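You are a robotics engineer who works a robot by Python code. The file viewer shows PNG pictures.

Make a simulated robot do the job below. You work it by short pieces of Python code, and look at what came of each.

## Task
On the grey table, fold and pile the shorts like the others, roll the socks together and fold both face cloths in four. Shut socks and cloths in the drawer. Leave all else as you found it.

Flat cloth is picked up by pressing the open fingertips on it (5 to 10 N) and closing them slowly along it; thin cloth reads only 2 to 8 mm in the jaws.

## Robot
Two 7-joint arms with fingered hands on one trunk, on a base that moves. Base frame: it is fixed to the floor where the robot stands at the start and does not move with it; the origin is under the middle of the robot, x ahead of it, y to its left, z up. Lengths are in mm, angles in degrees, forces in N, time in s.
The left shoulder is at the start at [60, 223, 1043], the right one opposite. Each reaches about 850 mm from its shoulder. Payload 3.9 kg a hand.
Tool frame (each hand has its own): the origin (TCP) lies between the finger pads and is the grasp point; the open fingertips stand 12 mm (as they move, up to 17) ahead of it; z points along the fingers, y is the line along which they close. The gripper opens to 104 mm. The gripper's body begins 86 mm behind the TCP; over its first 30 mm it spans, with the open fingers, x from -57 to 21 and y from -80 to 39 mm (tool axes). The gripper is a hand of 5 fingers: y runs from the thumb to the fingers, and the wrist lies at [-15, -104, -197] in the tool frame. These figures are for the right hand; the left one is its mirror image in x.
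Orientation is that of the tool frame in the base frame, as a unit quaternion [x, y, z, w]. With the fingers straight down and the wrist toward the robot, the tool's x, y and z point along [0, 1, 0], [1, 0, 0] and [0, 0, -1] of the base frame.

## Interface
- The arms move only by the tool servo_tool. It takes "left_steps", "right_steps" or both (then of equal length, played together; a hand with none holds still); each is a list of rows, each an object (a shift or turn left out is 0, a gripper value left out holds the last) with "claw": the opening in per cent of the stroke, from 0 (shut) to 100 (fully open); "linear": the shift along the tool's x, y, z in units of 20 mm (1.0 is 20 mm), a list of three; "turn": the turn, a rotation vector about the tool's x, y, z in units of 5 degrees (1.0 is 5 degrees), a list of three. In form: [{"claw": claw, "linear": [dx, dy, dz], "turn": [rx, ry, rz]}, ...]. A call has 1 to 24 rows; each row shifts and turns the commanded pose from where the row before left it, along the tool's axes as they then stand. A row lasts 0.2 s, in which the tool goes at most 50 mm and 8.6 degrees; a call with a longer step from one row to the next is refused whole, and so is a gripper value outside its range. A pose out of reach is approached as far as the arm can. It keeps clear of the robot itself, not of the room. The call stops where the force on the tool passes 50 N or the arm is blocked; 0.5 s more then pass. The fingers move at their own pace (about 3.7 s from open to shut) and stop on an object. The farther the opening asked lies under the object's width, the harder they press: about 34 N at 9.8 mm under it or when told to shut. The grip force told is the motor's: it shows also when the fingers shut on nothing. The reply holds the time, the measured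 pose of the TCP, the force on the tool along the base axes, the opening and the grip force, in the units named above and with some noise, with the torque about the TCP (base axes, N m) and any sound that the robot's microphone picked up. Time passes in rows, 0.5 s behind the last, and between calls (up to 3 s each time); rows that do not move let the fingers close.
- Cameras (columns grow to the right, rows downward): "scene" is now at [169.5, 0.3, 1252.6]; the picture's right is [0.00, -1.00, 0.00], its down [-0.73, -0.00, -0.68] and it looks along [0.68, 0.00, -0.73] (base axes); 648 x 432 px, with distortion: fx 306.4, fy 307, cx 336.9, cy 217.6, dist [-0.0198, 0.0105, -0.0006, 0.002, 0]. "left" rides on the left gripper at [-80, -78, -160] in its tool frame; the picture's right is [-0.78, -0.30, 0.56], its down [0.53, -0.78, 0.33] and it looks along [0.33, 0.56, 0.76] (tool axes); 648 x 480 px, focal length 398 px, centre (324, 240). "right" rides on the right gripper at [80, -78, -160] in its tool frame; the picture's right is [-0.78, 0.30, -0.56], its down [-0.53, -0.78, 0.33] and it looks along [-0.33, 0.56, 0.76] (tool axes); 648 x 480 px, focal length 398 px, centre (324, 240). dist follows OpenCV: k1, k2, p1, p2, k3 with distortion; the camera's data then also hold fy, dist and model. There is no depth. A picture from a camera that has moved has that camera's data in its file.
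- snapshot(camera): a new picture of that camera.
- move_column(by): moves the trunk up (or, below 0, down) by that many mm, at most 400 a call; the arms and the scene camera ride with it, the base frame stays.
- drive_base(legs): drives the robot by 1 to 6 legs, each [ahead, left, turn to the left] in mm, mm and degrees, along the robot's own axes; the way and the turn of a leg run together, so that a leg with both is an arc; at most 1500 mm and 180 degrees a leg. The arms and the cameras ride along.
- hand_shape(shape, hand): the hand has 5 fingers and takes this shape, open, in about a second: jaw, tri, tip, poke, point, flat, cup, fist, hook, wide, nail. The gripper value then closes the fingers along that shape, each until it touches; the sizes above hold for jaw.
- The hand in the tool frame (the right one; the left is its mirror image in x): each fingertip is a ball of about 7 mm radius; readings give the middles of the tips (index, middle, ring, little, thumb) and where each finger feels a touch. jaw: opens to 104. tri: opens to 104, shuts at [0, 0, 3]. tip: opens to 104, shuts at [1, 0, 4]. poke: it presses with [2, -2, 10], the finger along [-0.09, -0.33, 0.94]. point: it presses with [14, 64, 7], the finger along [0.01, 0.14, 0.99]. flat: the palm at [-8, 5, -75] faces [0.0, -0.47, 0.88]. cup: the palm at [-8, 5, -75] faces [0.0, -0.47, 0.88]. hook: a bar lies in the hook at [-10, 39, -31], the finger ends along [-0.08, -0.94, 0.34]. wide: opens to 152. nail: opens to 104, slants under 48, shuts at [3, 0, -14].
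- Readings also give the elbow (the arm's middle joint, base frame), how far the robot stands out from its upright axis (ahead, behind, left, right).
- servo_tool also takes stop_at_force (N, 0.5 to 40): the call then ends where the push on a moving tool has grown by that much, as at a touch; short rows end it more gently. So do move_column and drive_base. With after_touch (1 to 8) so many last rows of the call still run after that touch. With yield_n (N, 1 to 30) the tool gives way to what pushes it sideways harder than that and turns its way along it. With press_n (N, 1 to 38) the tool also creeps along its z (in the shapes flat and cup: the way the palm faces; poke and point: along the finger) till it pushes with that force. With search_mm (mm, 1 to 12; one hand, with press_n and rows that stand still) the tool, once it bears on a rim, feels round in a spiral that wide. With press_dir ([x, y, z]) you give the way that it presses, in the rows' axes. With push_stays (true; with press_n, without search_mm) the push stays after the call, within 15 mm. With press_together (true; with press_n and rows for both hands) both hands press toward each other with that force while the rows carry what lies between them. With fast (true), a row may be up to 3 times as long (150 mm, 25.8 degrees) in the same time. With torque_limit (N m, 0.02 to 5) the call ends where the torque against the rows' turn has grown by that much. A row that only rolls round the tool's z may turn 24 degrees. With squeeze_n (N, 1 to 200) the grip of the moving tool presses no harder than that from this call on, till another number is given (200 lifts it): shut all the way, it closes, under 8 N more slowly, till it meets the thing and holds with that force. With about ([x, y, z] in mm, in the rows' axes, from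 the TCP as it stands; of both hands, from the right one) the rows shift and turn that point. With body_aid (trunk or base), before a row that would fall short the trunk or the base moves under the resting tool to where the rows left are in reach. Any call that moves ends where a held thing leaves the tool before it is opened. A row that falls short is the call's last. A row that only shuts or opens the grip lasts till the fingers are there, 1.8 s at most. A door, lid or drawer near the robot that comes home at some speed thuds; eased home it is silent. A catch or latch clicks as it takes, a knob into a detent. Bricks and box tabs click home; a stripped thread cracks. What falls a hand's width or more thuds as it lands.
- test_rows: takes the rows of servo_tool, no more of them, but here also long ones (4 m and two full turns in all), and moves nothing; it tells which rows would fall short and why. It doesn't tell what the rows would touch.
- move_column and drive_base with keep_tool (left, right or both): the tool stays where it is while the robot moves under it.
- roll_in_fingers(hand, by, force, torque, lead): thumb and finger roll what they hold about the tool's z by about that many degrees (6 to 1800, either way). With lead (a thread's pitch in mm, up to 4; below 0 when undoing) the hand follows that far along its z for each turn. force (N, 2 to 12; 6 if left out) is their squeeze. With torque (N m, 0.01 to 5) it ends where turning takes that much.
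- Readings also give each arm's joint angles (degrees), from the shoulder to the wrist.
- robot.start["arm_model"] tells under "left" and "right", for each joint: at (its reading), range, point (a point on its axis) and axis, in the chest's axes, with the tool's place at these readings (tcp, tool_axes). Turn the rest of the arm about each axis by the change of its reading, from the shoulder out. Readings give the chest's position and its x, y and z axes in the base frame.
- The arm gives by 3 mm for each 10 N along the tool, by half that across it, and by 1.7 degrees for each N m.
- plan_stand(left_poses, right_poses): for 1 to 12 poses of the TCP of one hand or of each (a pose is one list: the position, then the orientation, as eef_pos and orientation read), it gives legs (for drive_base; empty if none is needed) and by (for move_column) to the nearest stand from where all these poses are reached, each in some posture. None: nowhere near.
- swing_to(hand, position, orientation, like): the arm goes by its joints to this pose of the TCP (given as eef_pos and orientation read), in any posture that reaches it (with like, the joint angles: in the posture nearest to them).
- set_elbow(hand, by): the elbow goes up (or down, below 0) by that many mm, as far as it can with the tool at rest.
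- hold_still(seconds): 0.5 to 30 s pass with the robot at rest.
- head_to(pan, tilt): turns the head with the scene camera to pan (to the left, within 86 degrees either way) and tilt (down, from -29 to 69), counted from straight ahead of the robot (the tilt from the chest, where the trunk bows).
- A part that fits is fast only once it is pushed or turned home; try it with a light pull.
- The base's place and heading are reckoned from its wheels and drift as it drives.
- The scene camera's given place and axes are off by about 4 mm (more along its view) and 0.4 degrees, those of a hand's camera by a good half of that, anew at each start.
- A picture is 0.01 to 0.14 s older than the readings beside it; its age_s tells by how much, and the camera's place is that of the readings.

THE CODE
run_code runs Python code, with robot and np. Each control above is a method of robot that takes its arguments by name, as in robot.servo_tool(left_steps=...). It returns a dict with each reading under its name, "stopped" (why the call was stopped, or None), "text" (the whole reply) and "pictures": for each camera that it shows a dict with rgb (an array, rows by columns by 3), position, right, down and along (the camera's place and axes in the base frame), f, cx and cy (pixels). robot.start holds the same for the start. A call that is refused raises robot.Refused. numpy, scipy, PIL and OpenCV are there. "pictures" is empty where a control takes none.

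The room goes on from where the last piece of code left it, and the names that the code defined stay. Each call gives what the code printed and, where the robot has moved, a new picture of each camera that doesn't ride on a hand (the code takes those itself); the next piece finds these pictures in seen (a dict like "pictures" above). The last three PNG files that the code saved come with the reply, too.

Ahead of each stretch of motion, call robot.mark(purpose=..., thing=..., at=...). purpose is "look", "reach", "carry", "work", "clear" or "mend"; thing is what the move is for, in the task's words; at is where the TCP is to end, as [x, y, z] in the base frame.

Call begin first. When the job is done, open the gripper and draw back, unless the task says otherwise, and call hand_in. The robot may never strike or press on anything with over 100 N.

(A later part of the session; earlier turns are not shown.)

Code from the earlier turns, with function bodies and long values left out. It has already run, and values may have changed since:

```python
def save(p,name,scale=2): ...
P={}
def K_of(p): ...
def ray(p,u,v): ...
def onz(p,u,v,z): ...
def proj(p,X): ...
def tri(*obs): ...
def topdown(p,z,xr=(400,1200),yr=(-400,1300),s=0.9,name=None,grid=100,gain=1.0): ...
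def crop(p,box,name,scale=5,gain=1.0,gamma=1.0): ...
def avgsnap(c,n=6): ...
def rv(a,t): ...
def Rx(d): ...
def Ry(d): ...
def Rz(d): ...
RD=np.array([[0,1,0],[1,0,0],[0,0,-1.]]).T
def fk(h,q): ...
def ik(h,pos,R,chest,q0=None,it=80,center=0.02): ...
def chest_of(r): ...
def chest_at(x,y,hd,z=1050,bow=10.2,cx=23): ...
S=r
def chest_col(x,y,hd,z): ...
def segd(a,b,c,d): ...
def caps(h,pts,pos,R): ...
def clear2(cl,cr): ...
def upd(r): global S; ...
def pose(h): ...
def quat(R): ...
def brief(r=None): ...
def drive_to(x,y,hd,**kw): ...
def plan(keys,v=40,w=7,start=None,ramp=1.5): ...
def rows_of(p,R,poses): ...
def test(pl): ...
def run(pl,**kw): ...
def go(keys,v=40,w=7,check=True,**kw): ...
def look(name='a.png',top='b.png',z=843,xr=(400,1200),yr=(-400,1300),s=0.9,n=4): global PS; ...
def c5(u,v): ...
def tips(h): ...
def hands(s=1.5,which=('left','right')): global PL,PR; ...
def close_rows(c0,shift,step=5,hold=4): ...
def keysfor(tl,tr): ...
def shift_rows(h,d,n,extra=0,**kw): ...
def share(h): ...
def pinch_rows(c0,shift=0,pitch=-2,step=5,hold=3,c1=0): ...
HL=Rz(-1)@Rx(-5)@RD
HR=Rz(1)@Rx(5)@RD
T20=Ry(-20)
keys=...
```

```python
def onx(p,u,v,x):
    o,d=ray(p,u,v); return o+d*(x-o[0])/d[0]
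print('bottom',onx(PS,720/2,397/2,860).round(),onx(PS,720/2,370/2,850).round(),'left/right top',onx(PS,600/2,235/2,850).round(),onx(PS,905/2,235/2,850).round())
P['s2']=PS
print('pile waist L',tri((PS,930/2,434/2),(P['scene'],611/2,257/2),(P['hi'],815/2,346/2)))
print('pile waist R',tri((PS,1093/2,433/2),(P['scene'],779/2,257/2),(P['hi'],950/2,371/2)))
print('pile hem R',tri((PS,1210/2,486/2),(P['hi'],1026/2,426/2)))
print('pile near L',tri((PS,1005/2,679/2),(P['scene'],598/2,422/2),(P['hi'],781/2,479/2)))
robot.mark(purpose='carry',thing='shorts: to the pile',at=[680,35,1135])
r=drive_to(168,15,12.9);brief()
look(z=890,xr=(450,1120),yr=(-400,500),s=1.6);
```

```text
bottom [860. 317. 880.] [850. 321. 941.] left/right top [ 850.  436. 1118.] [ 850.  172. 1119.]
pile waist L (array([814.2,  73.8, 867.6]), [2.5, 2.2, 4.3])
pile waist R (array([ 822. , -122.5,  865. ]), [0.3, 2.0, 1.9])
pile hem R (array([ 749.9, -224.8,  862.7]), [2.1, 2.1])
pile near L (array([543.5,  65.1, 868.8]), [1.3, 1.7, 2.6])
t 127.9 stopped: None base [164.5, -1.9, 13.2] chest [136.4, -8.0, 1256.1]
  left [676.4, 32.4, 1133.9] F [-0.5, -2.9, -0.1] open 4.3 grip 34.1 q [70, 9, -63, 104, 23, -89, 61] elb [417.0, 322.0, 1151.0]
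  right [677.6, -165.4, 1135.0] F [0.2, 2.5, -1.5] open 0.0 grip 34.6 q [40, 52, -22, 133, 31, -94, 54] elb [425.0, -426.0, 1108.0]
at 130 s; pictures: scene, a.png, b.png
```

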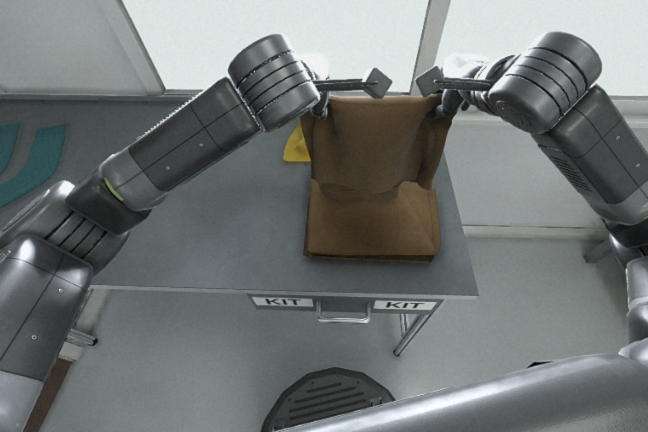

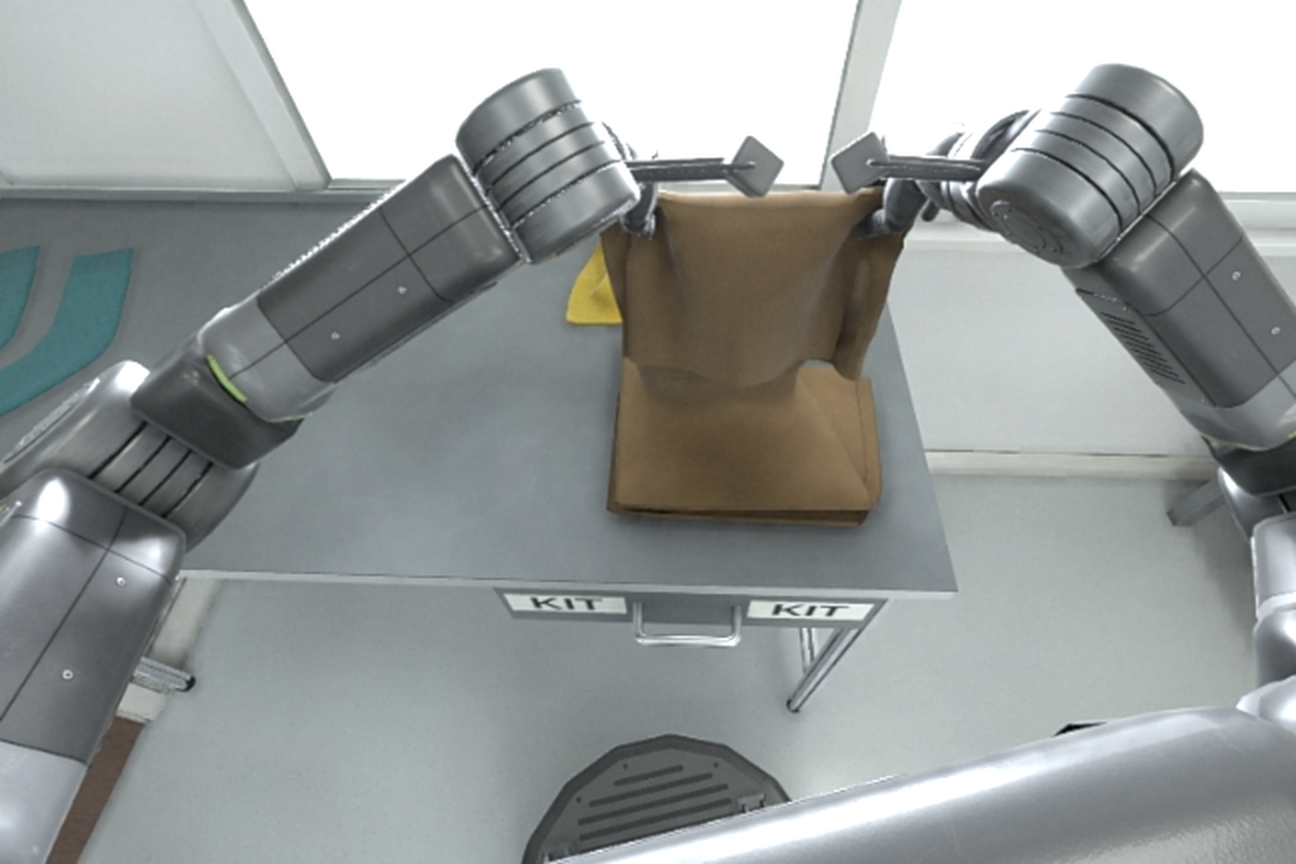

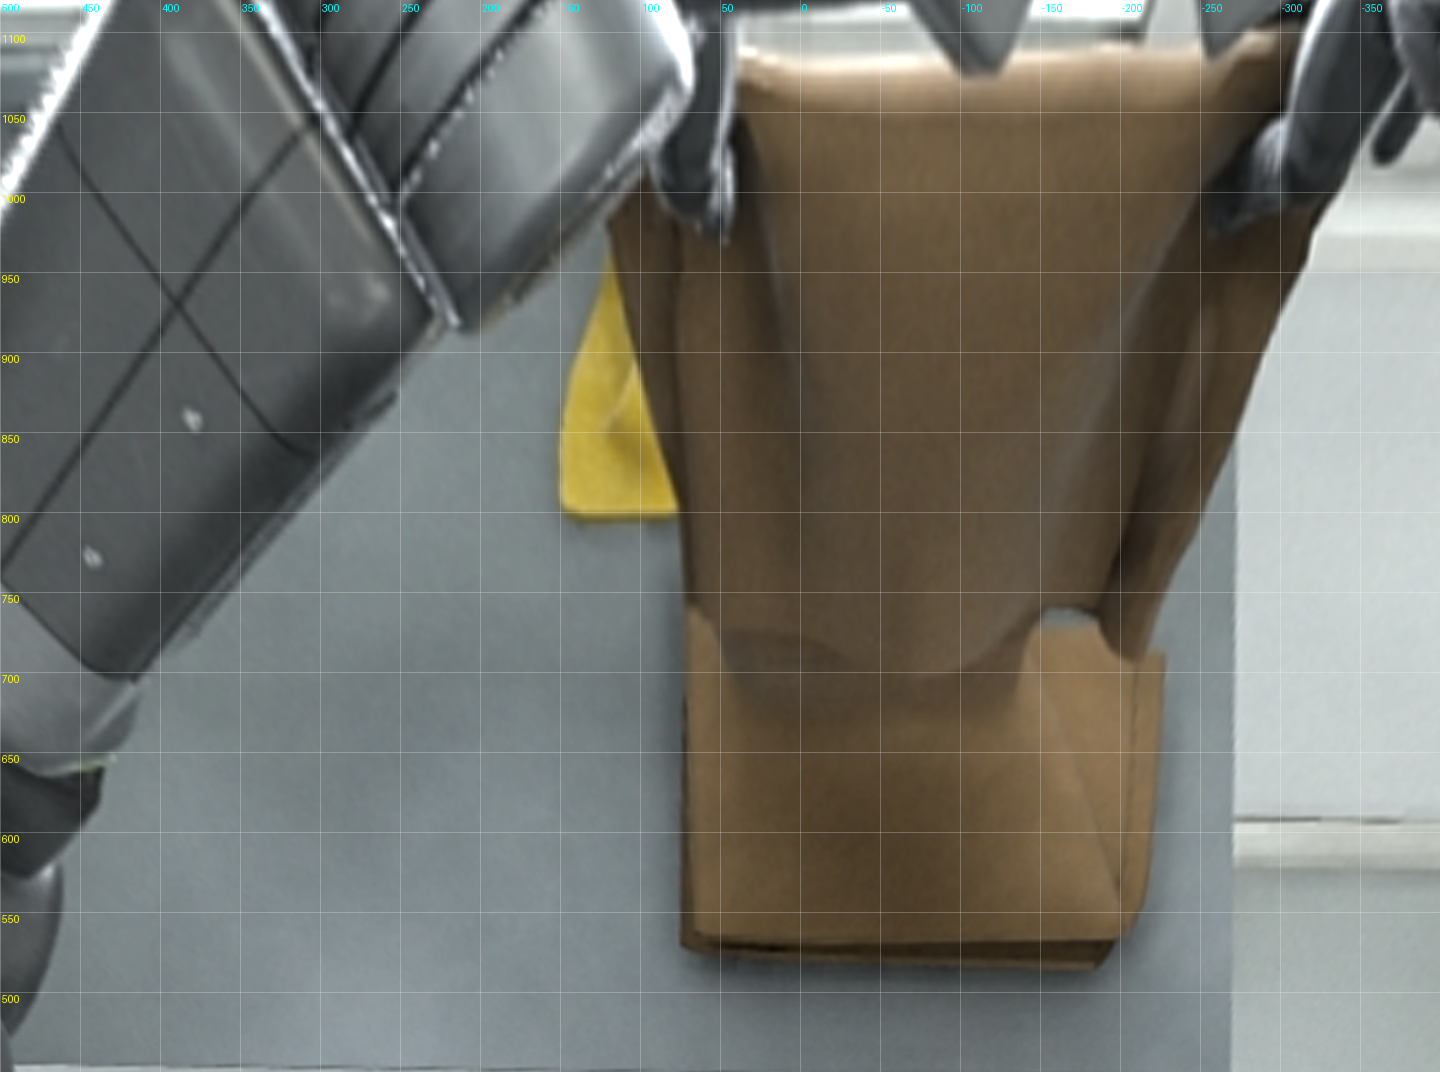

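```python
robot.mark(purpose='carry',thing='shorts: lay on the pile',at=[588,31,914])
path=[(780,1142,20),(838,1132,20),(815,1098,22),(745,1035,30),(665,970,42),(590,916,55)]
keys={'left':[([x,31,z],Ry(-t)@HL) for x,z,t in path],'right':[([x,-166,z],Ry(-t)@HR) for x,z,t in path]}
pl=plan(keys,v=[20,12,12,16,18,14],w=5);print(len(pl['left']),test(pl))
r=run(pl);brief()
look(z=885,xr=(450,1120),yr=(-400,500),s=1.6);hands(1.3)
```

```text
34 every row is in reach
t 139.3 stopped: None base [164.5, -1.9, 13.2] chest [134.3, -6.8, 1256.2]
  left [590.2, 31.4, 915.7] F [-0.6, -0.6, 1.8] open 4.0 grip 33.9 q [37, 20, -94, 102, -59, -71, 102] elb [286.0, 352.0, 1003.0]
  right [589.5, -166.2, 916.3] F [1.1, 0.7, -0.5] open 0.0 grip 33.4 q [-26, 35, -22, 121, -82, -43, 105] elb [163.0, -413.0, 1003.0]
   left joints allow a turn about the tool's z of : [140.0, -80.0]
   right joints allow a turn about the tool's z of : [80.0, -90.0]
at 139 s; pictures: scene, a.png, b.png, c.png
```

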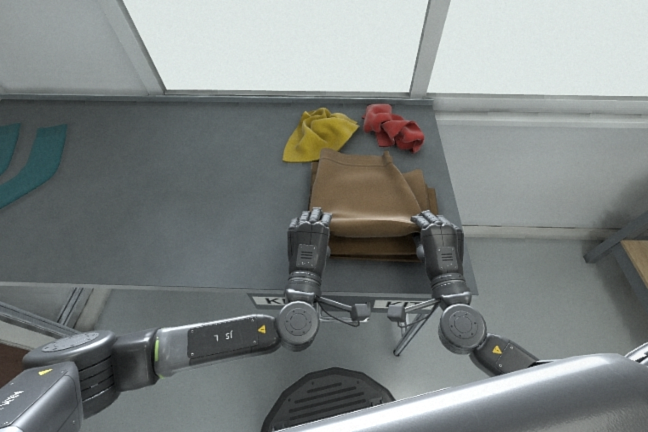

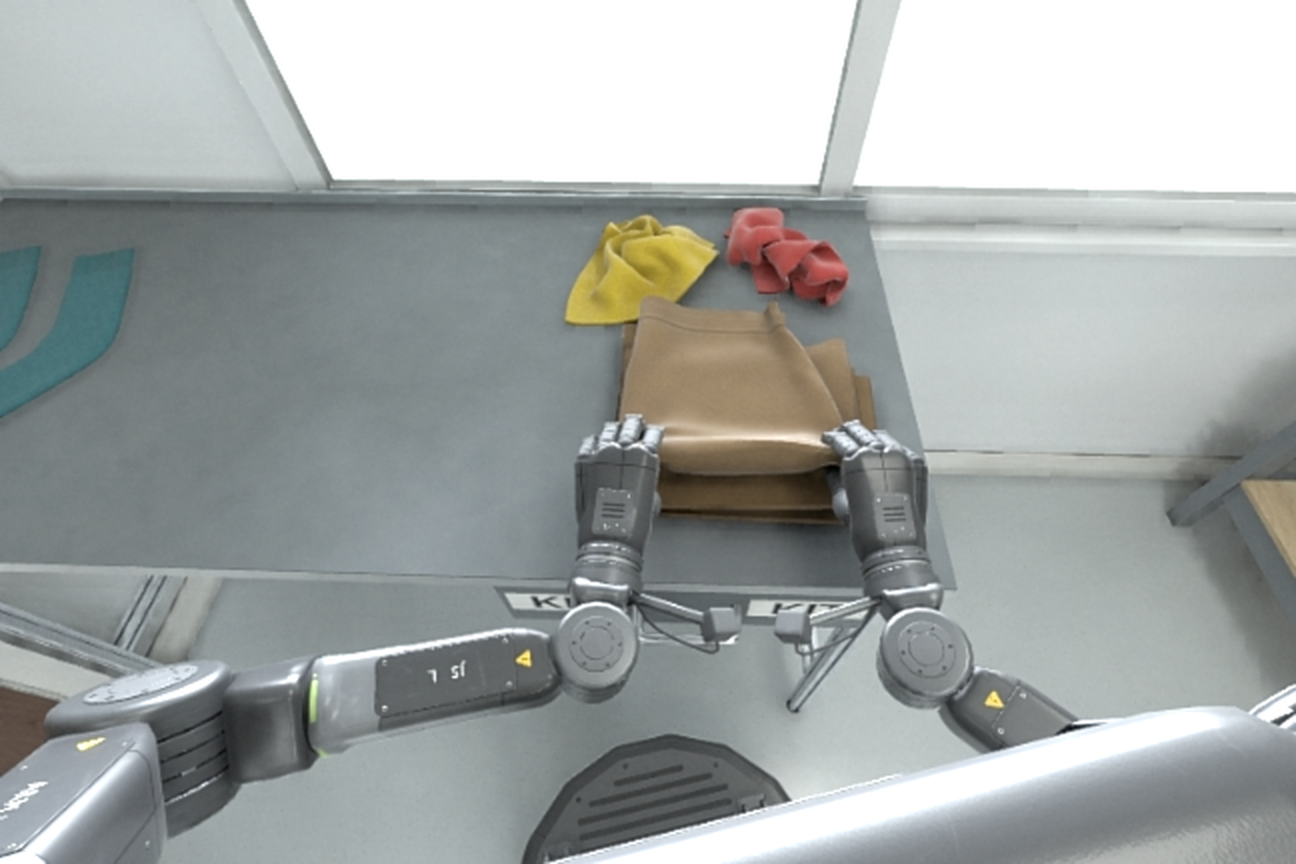

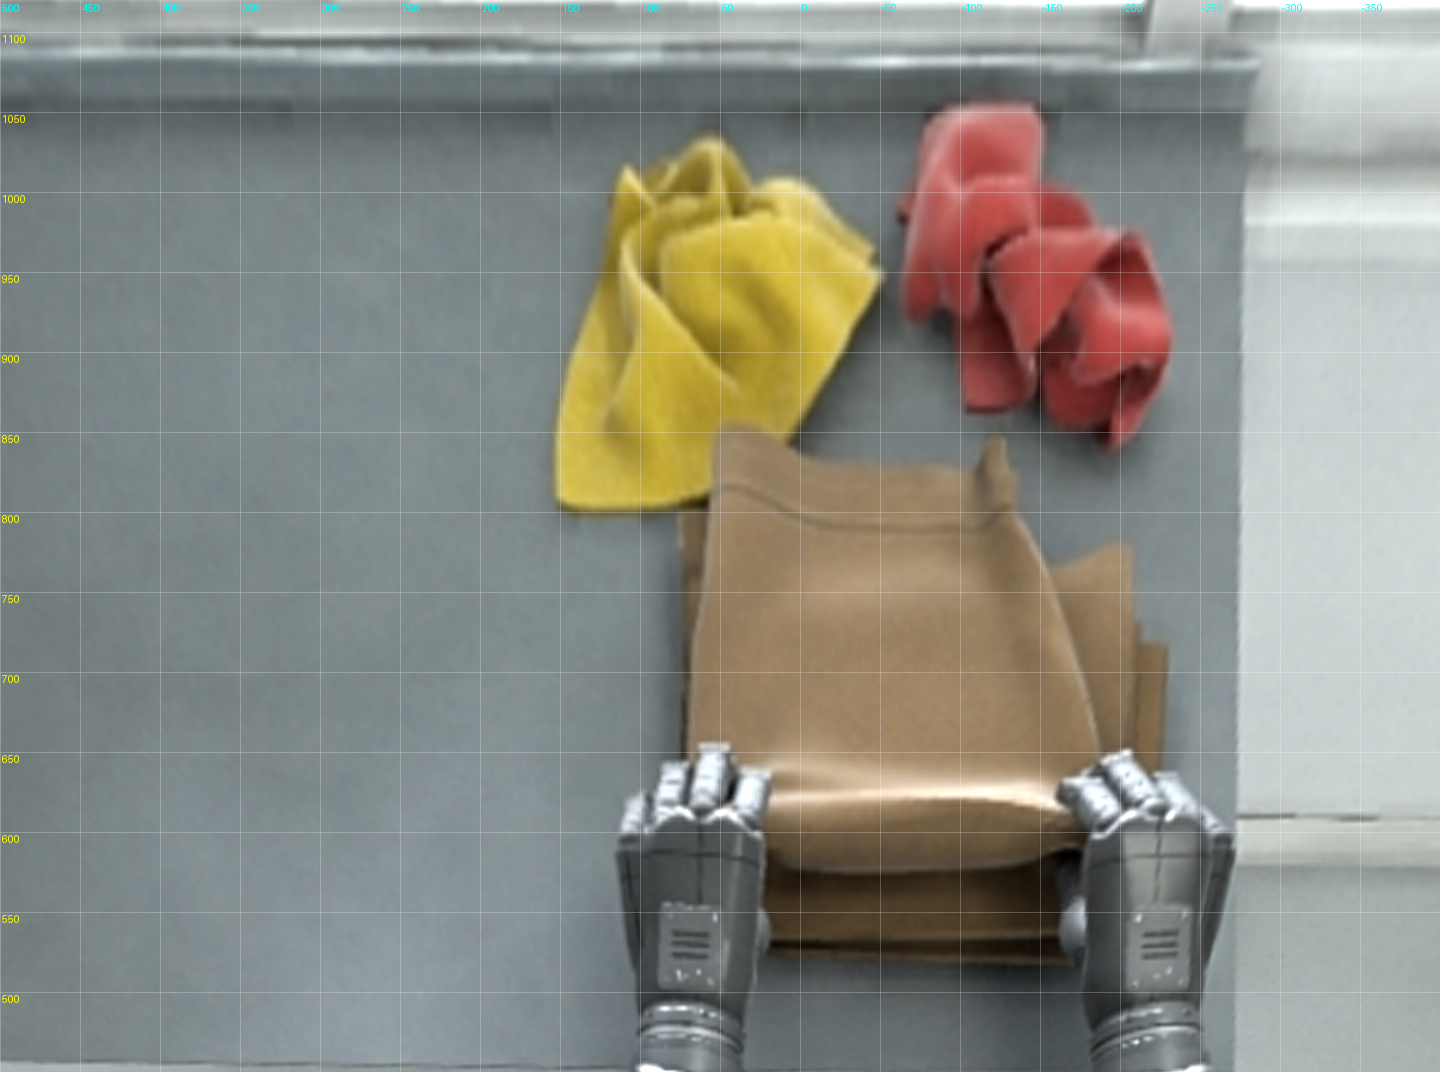

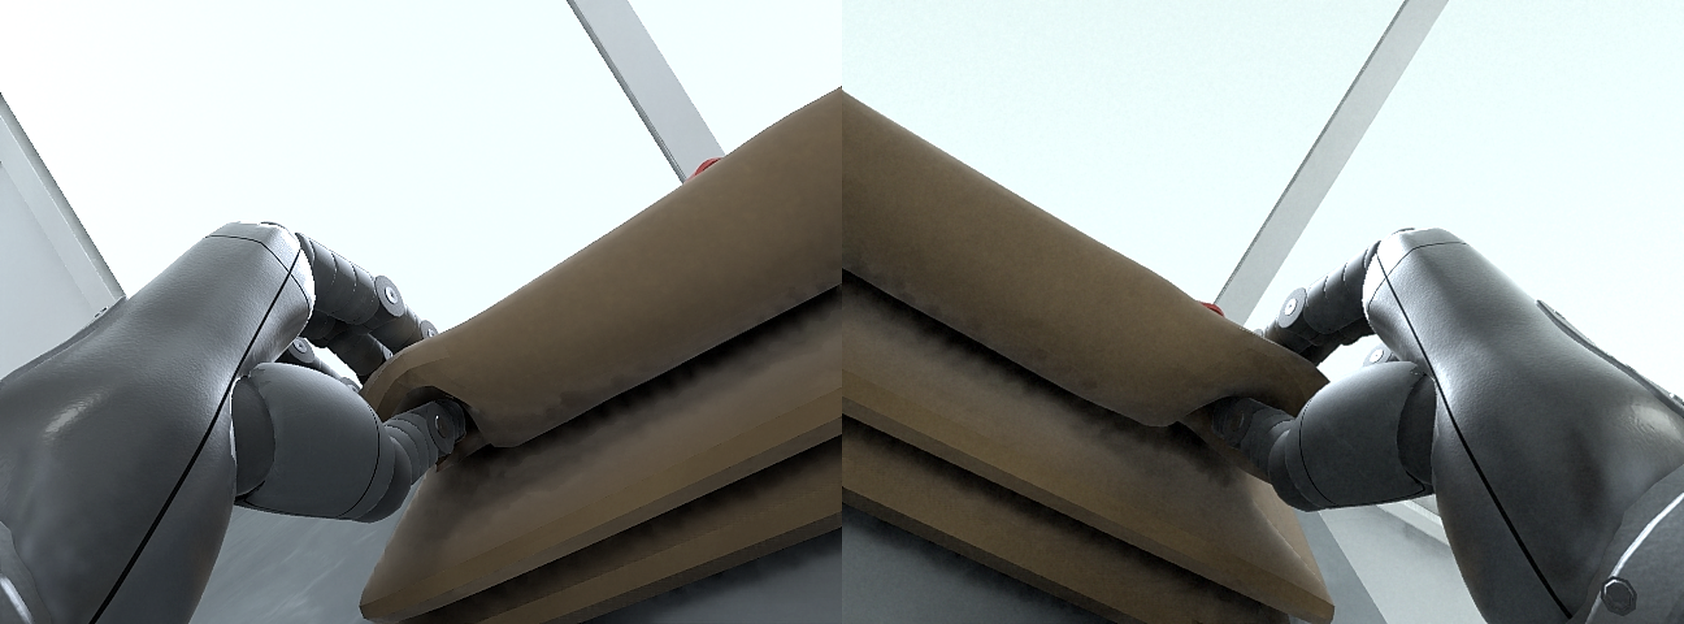

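```python
robot.mark(purpose='carry',thing='shorts: lay on the pile',at=[574,31,917])
A=Ry(-55)@HL;B=Ry(-55)@HR
r=go({'left':[([573,32,917],A)],'right':[([573,-165,917],B)]},v=8);brief()
robot.mark(purpose='clear',thing='shorts',at=[560,110,930])
keys={'left':[([576,33,924],A,25),([570,60,926],A,25),([560,112,928],A,25)],'right':[([576,-166,924],B,25),([570,-193,926],B,25),([560,-250,928],B,25)]}
pl=plan(keys,v=[2,10,18],w=5);print(len(pl['left']),test(pl))
r=run(pl);brief()
look(z=890,xr=(450,1120),yr=(-400,500),s=1.6);hands(1.3)
```

```text
t 140.5 stopped: None base [164.5, -1.9, 13.2] chest [134.2, -6.8, 1256.2]
  left [572.5, 32.0, 917.4] F [0.1, -0.4, 1.6] open 4.0 grip 34.0 q [35, 20, -95, 104, -61, -73, 100] elb [277.0, 354.0, 999.0]
  right [573.3, -165.1, 917.3] F [0.8, 0.9, -0.6] open 0.0 grip 34.0 q [-28, 34, -22, 122, -86, -45, 106] elb [152.0, -414.0, 1007.0]
   left joints allow a turn about the tool's z of : [150.0, -90.0]
   right joints allow a turn about the tool's z of : [80.0, -90.0]
12 every row is in reach
t 144.9 stopped: None base [164.5, -1.9, 13.2] chest [133.7, -6.8, 1255.5]
  left [560.4, 112.1, 927.4] F [-0.9, 0.7, 2.1] open 25.6 grip 0.1 q [37, 35, -95, 114, -61, -70, 105] elb [249.0, 424.0, 1031.0]
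  right [559.4, -250.2, 927.2] F [0.1, -0.3, -0.3] open 25.2 grip 0.1 q [-43, 46, -10, 124, -88, -46, 123] elb [140.0, -475.0, 1076.0]
   left joints allow a turn about the tool's z of : [130.0, -130.0]
   right joints allow a turn about the tool's z of : [130.0, -80.0]
at 145 s; pictures: scene, a.png, b.png, c.png
```

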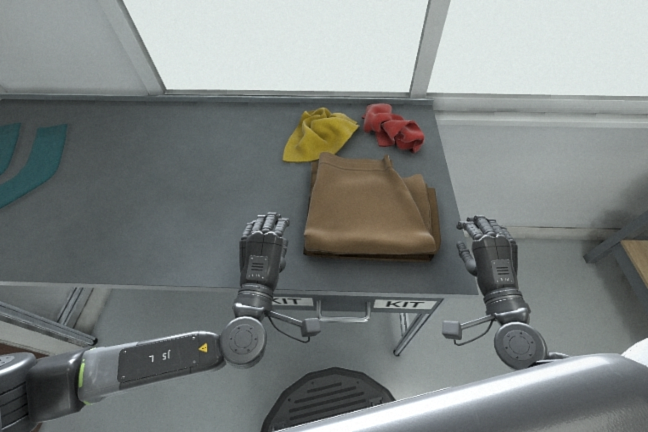

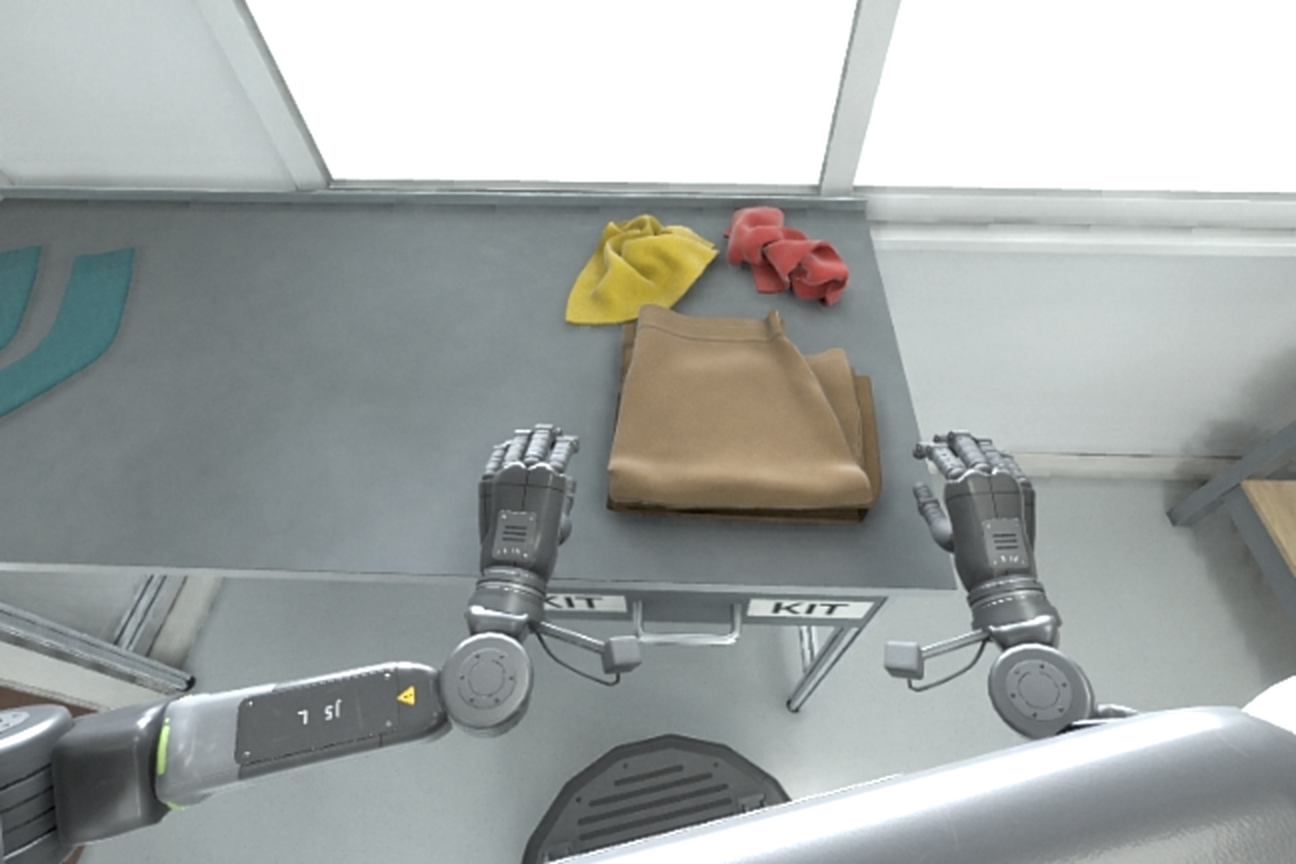

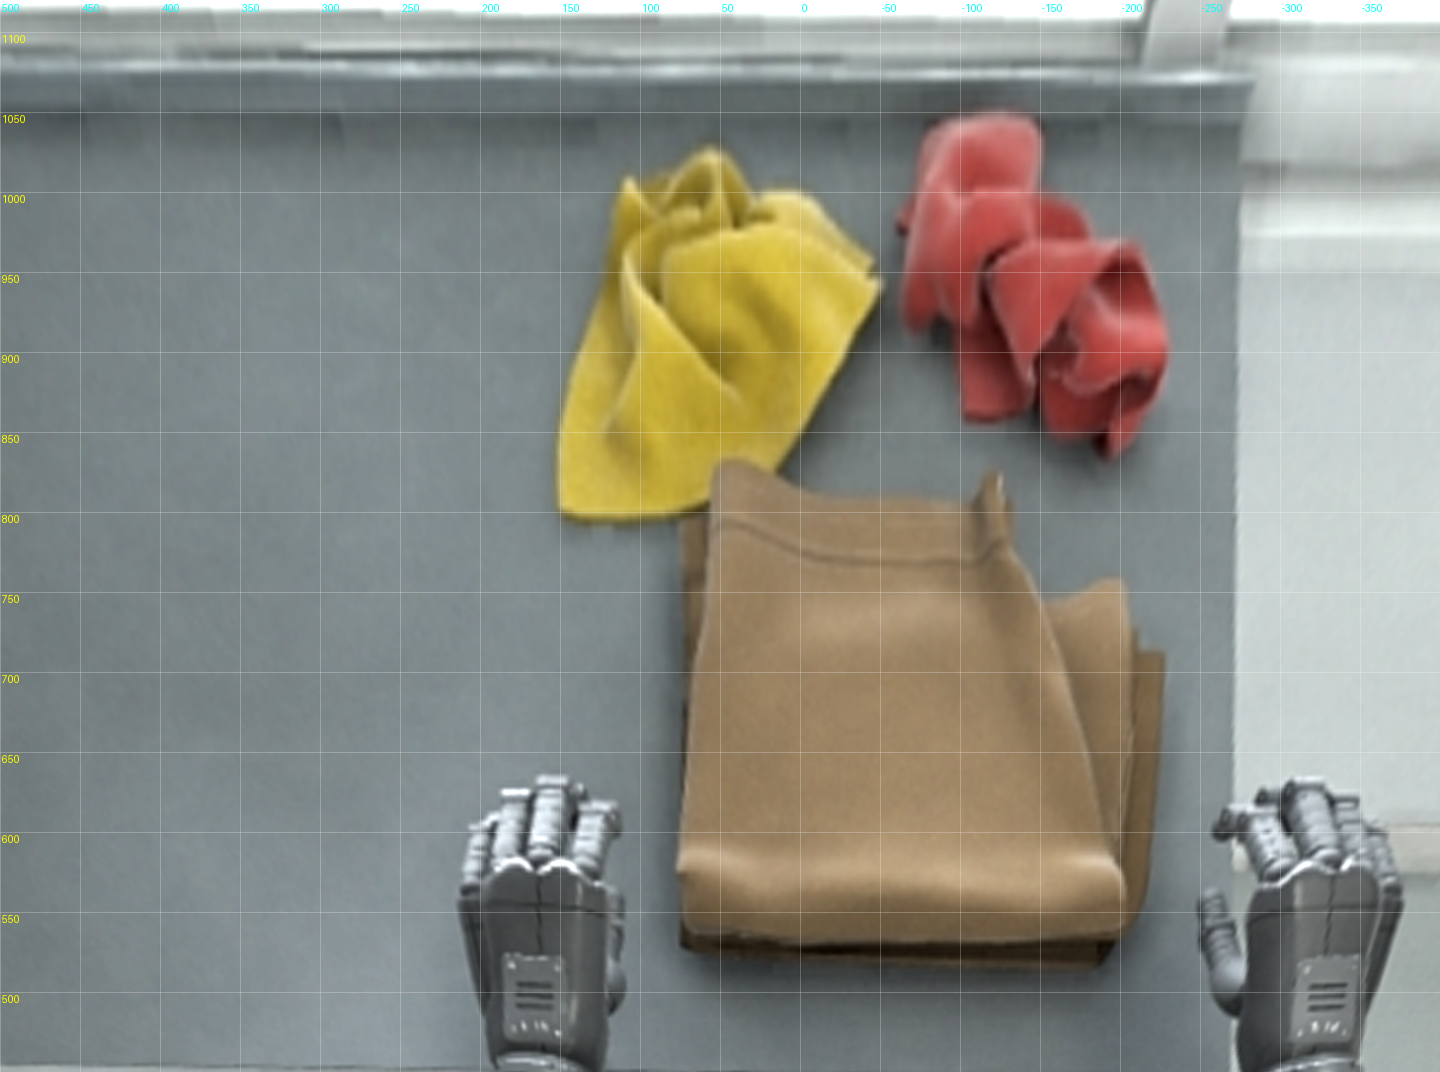

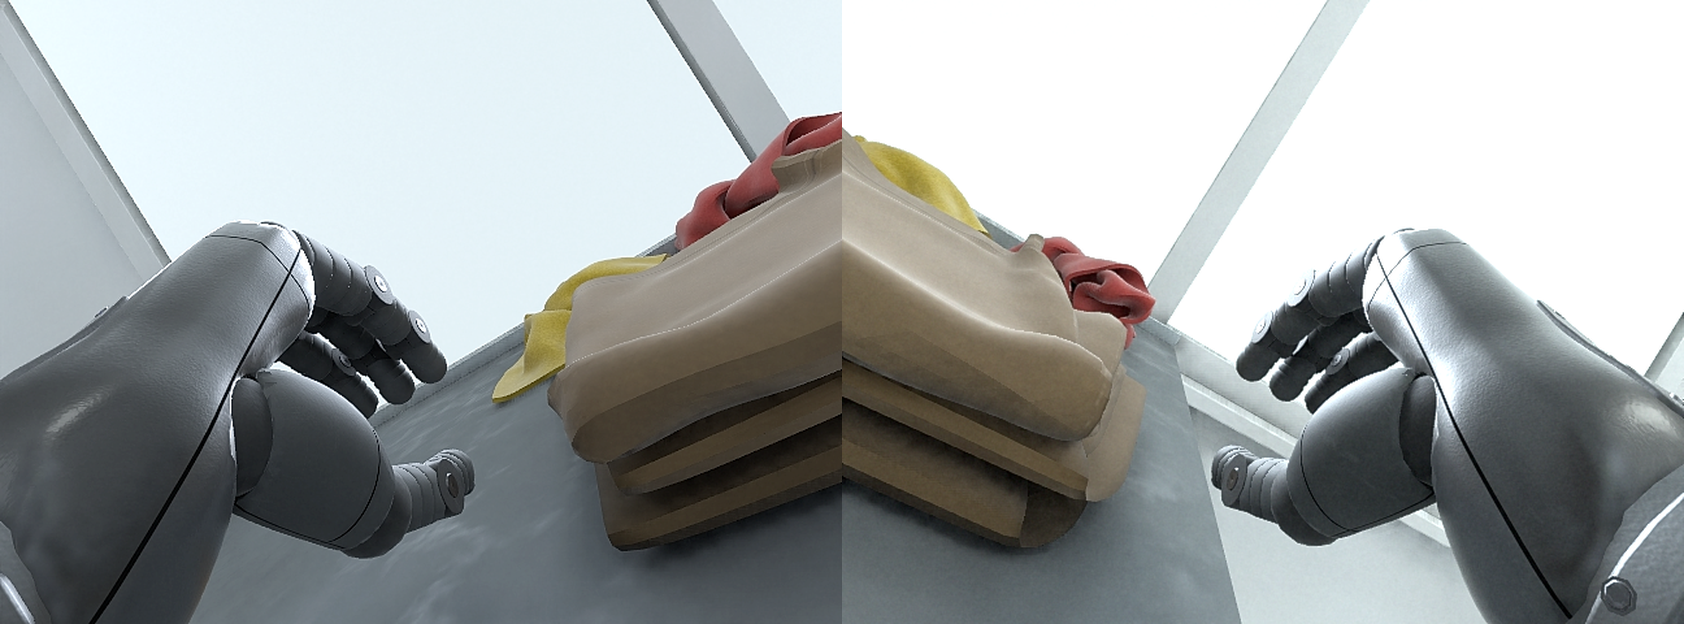

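```python
P['s3']=PS;P['l3']=PL;P['r3']=PR
print('curl tip',tri((PS,776/2,311/2),(PL,778/1.3,157/1.3),(PR,(1037-842)/1.3,236/1.3)))
print('fold top L',tri((PS,608/2,468/2),(PL,552/1.3,385/1.3)))
print('pile bottom L',tri((PS,608/2,511/2),(PL,618/1.3,549/1.3)))
print('pile 2nd corner L',onx(PL,625/1.3,493/1.3,538).round(),onx(PL,608/1.3,470/1.3,540).round())
print('fold silhouettes',[onx(PL,u/1.3,v/1.3,565).round() for u,v in ((600,352),(700,320),(760,290),(840,240))],[onx(PR,(u-842)/1.3,v/1.3,565).round() for u,v in ((900,275),(1000,325),(1080,340))])
print('fold bottom',[onx(PL,u/1.3,v/1.3,545).round() for u,v in ((590,462),(700,425),(840,372))])
crop(PL,(350,60,648,440),'a.png',3,1.2,0.7);crop(PR,(0,80,300,440),'b.png',3,1.2,0.7)
```

```text
curl tip (array([ 793.1, -117.7,  918.7]), [1.7, 2.2, 1.2])
fold top L (array([562.7,  72. , 912.5]), [1.3, 1.3])
pile bottom L (array([538. ,  76.6, 863.7]), [0.9, 0.9])
pile 2nd corner L [538.  66. 879.] [540.  67. 887.]
fold silhouettes [array([565.,  51., 914.]), array([565.,  18., 907.]), array([565.,  -2., 907.]), array([565., -28., 909.])] [array([ 565., -127.,  908.]), array([ 565., -160.,  909.]), array([ 565., -184.,  918.])]
fold bottom [array([545.,  71., 889.]), array([545.,  37., 885.]), array([545.,  -3., 881.])]
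at 145 s; pictures: a.png, b.png
```

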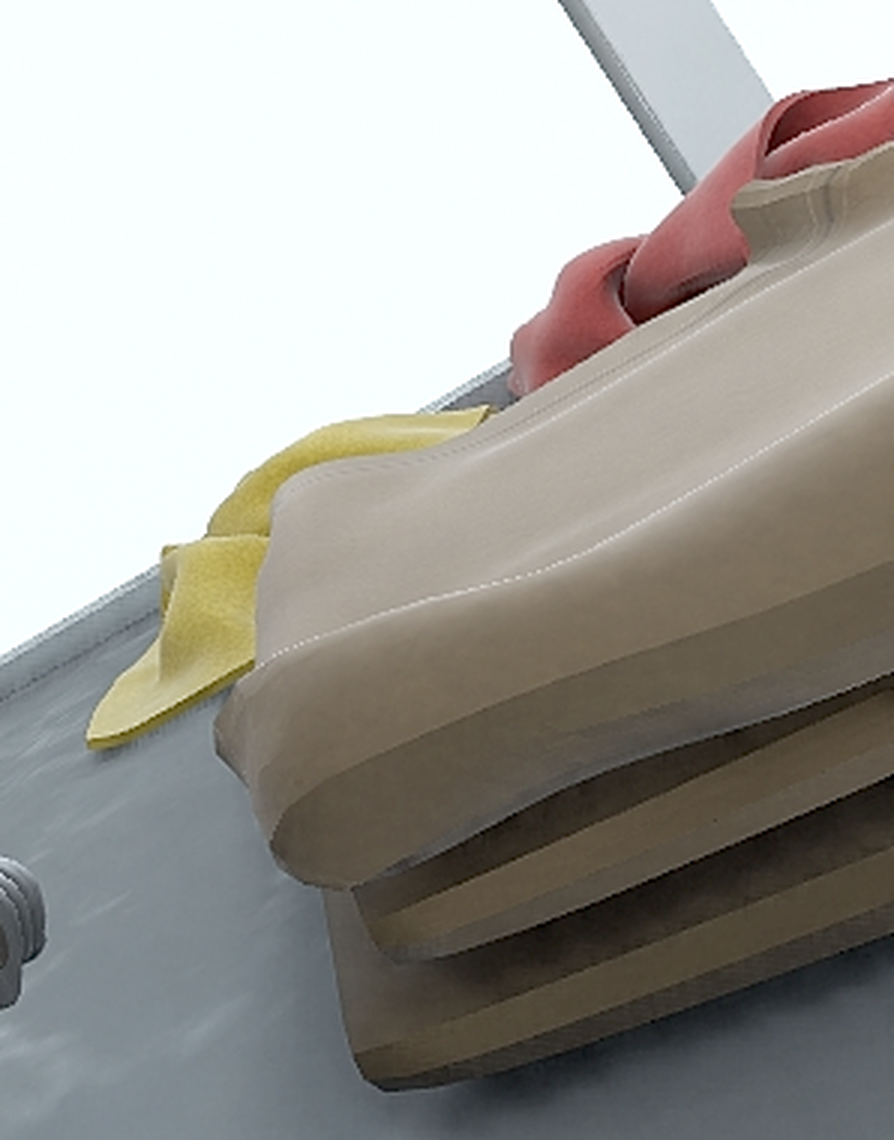

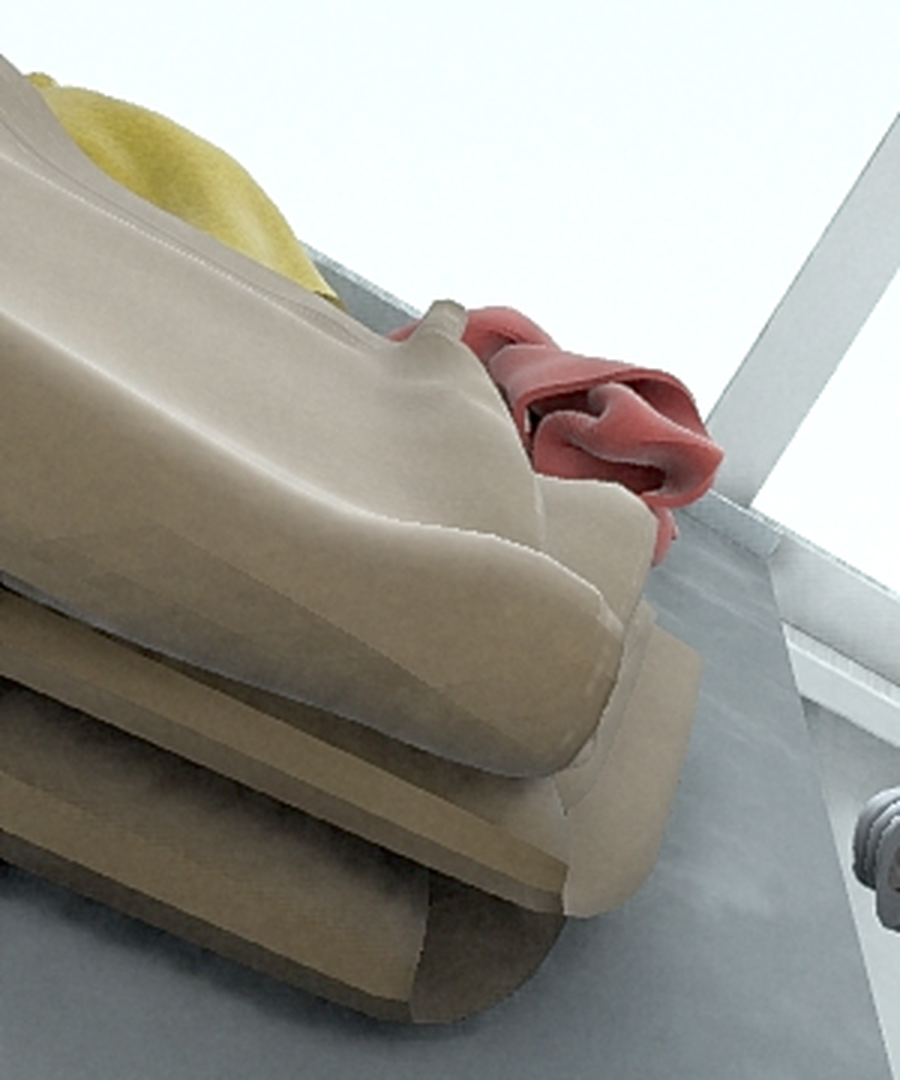

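```python
topdown(P['s2'],853,(560,1040),(740,1200),2.5,name='a.png',grid=20,gain=1.5)
topdown(P['s1'],853,(560,1040),(740,1200),2.5,name='b.png',grid=20,gain=1.5)
for bx,by,hd in ((290,490,13),(260,470,13)):
    c=chest_col(bx,by,hd,1254);q=np.array([40,40,-50,110,40,-80,40.])
    for pos,R in (([640,980,980],RD),([649,1062,866],RD),([760,1020,1000],Ry(-10)@RD),([930,900,1210],Ry(-25)@RD),([649,921,870],RD),([630,925,870],Rz(-37)@RD)):
        q,e,pts=ik('left',pos,R,c,q);print(bx,by,pos,round(e),q.round(),pts[3].round(),pts[5].round())
```

```text
290 490 [640, 980, 980] 0 [ 30.  77. -35. 106.  70. -52.  13.] [ 235. 1031. 1189.] [ 536.  995. 1177.]
290 490 [649, 1062, 866] 0 [ 26.  67. -38.  80.  79. -40. -12.] [ 257. 1017. 1138.] [ 545. 1077. 1063.]
290 490 [760, 1020, 1000] 0 [ 45.  59. -37.  83.  68. -52.  -2.] [ 323. 1009. 1139.] [ 623. 1035. 1176.]
290 490 [930, 900, 1210] 0 [ 76.  32. -41.  67.  51. -59.   8.] [ 486.  933. 1200.] [ 752.  915. 1345.]
290 490 [649, 921, 870] 0 [ 25.  66. -44. 105.  49. -46.  26.] [ 258. 1013. 1128.] [ 545.  936. 1067.]
290 490 [630, 925, 870] 0 [ 33.  69. -51.  94.  95. -45. -42.] [ 265. 1021. 1149.] [ 556. 1000. 1067.]
260 470 [640, 980, 980] 0 [ 36.  71. -36.  98.  71. -56.   7.] [ 233. 1006. 1167.] [ 536.  995. 1177.]
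260 470 [649, 1062, 866] 0 [ 33.  61. -38.  70.  80. -45. -20.] [ 261.  987. 1120.] [ 545. 1077. 1063.]
260 470 [760, 1020, 1000] 0 [ 51.  54. -38.  71.  70. -53. -10.] [ 328.  977. 1137.] [ 623. 1035. 1176.]
260 470 [930, 900, 1210] 0 [ 81.  28. -42.  52.  55. -55.  -1.] [ 477.  894. 1220.] [ 752.  915. 1345.]
260 470 [649, 921, 870] 0 [ 30.  62. -45.  97.  54. -46.  18.] [ 250.  987. 1118.] [ 545.  936. 1067.]
260 470 [630, 925, 870] 0 [ 36.  63. -49.  85.  96. -50. -47.] [ 260.  992. 1133.] [ 556. 1000. 1067.]
at 145 s; pictures: a.png, b.png
```

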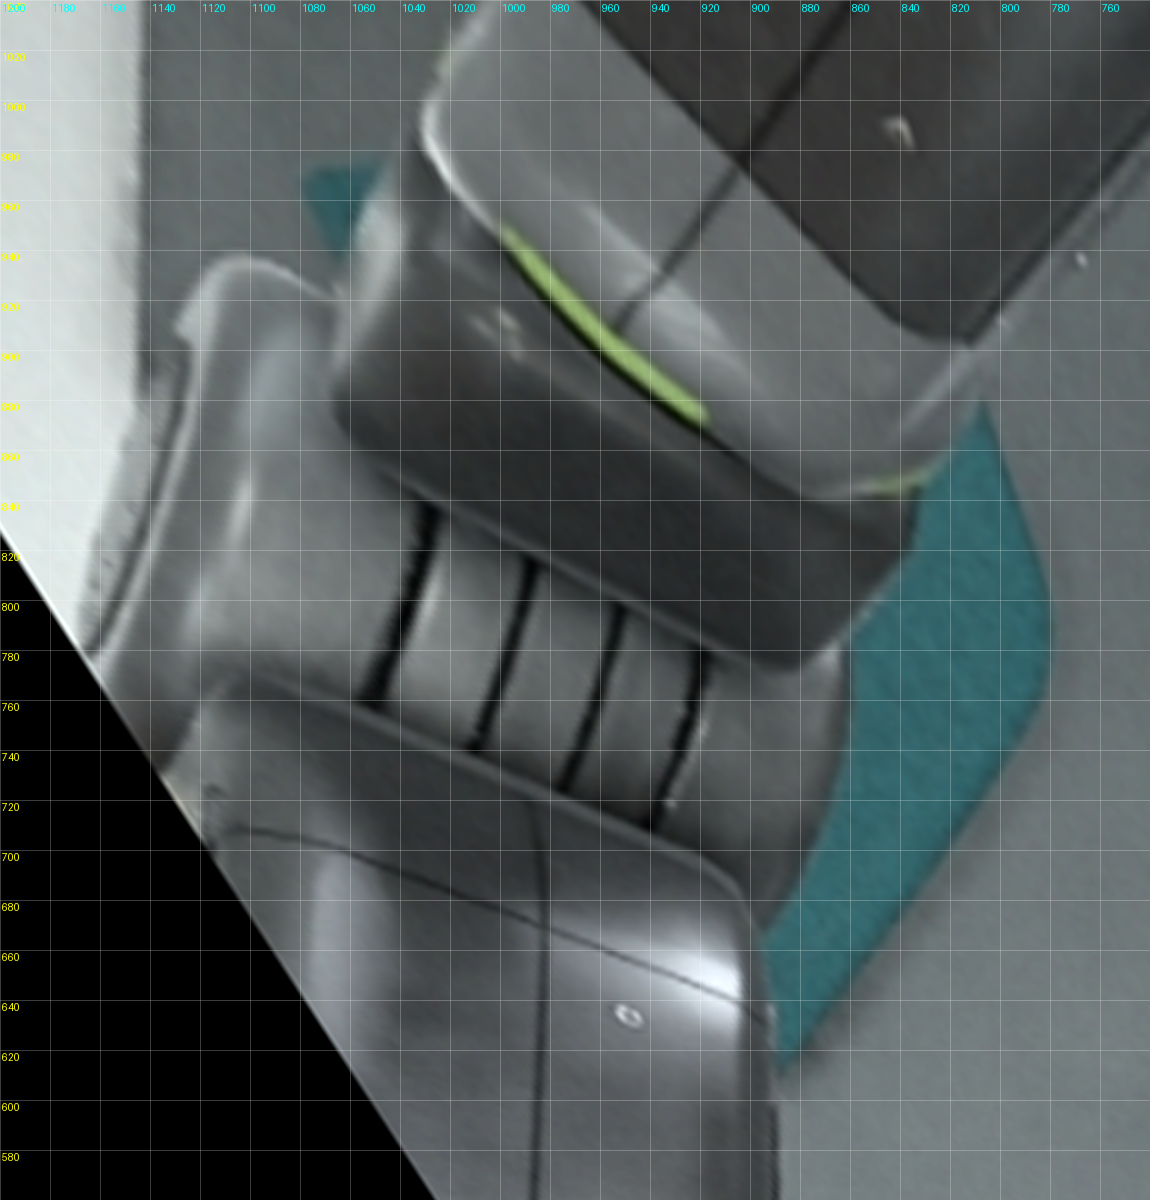

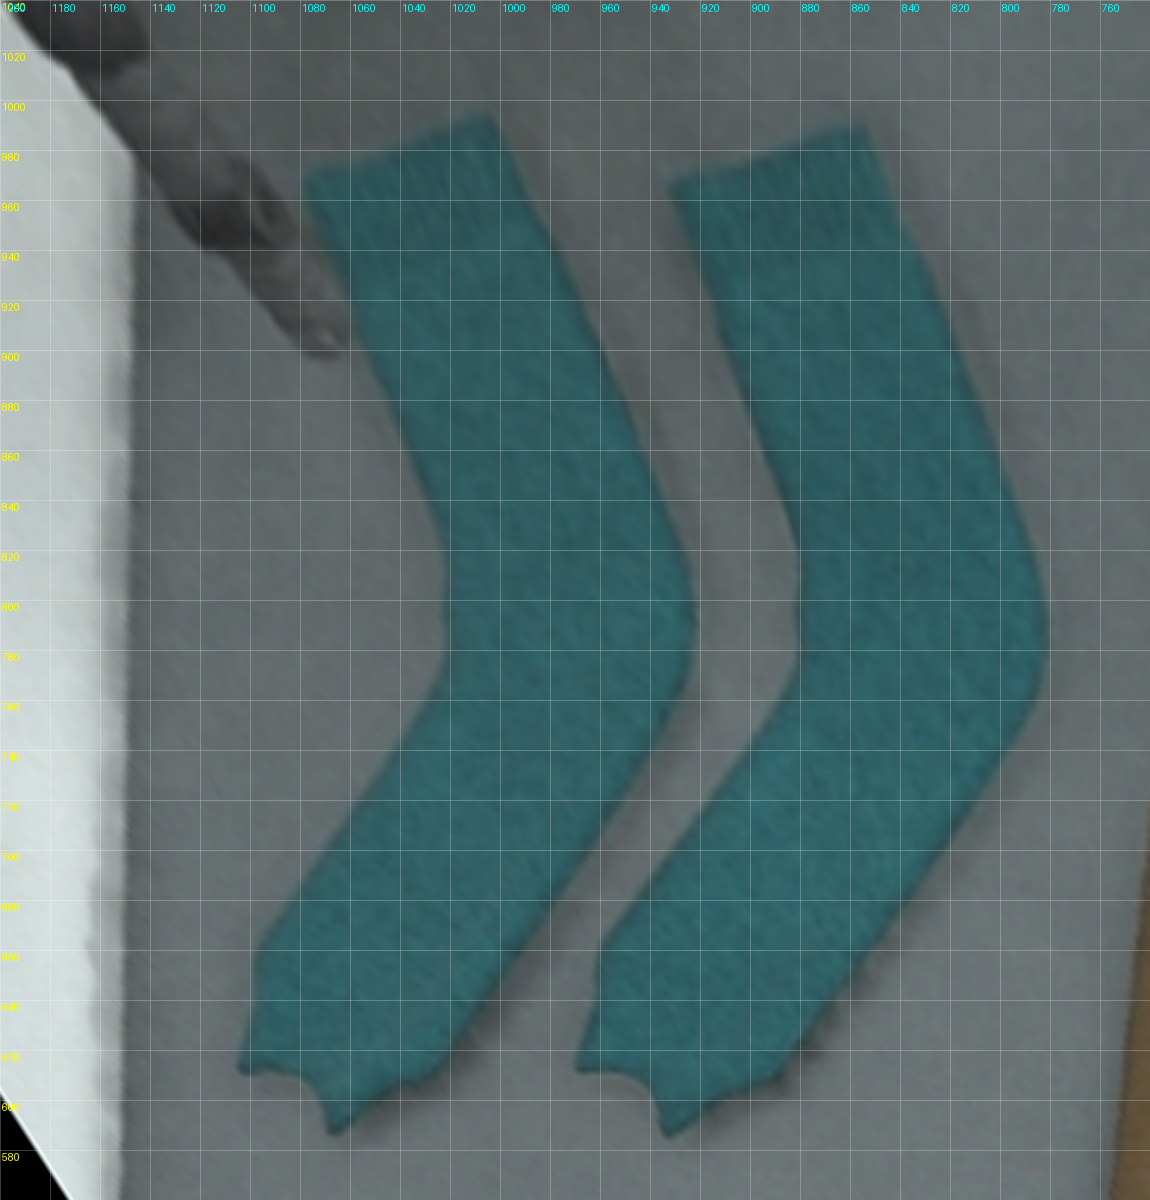

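```python
robot.mark(purpose='reach',thing='socks',at=[620,900,1030])
keys={'left':[([560,170,975],Ry(-40)@RD,58),([530,420,1040],Ry(-5)@RD,58)],'right':[([565,-262,975],Ry(-40)@RD,58),([600,-270,1030],Ry(-15)@Rz(25)@RD,58)]}
r=go(keys,v=40,w=7);brief()
r=drive_to(268,455,13);brief()
upd(robot.head_to(pan=12,tilt=55))
look(z=853,xr=(450,1120),yr=(300,1200),s=1.6);
```

```text
Traceback (most recent call last):
  File "code42", line 4, in <module>
    r=go(keys,v=40,w=7);brief()
  File "code11", line 85, in go
    if isinstance(t,dict): raise Exception(str(t))
                           ^^^^^^^^^^^^^^^^^^^^^^^
Exception: {'right hand would fall short': 'row 5 (row 5: joint 4 at its end (1 is at the shoulder); short by 7.0 mm and 3.0 degrees; another posture of the arm reaches the last pose; with body_aid the robot looks for a place from which the rows are in reach)'}
at 145 s; pictures: scene
```

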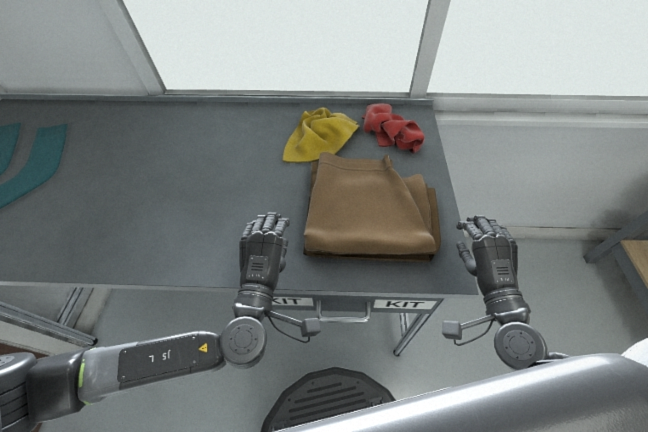

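```python
robot.mark(purpose='reach',thing='socks',at=[620,900,1030])
keys={'left':[([565,170,975],Ry(-40)@RD,58),([530,420,1040],Ry(-5)@RD,58)],'right':[([600,-262,970],Ry(-42)@RD,58),([650,-270,1010],Ry(-10)@Rz(25)@RD,58)]}
r=go(keys,v=40,w=7);brief()
r=drive_to(268,455,13);brief()
upd(robot.head_to(pan=12,tilt=55))
look(z=853,xr=(450,1120),yr=(300,1200),s=1.6);
```

```text
t 147.5 stopped: None base [164.5, -1.9, 13.2] chest [134.5, -5.7, 1256.3]
  left [531.3, 420.4, 1040.6] F [-0.1, -0.6, 0.6] open 60.1 grip 0.0 q [78, 79, -82, 118, 64, -50, 34] elb [128.0, 549.0, 1243.0]
  right [650.7, -268.1, 1010.3] F [0.3, -0.1, 0.1] open 61.2 grip 0.1 q [-46, 89, 32, 124, 52, -40, 37] elb [314.0, -529.0, 1250.0]
   left joints allow a turn about the tool's z of : [190.0, -140.0]
   right joints allow a turn about the tool's z of : [130.0, -200.0]
t 150.1 stopped: None base [274.1, 459.0, 13.0] chest [247.4, 458.6, 1256.4]
  left [644.5, 882.2, 1038.4] F [-0.1, 0.1, 0.2] open 60.1 grip 0.1 q [78, 79, -82, 118, 64, -50, 34] elb [241.0, 1008.0, 1242.0]
  right [763.4, 193.5, 1010.1] F [0.5, 0.5, 0.2] open 61.2 grip 0.0 q [-46, 89, 32, 124, 53, -40, 36] elb [424.0, -70.0, 1248.0]
at 151 s; pictures: scene, a.png, b.png
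```

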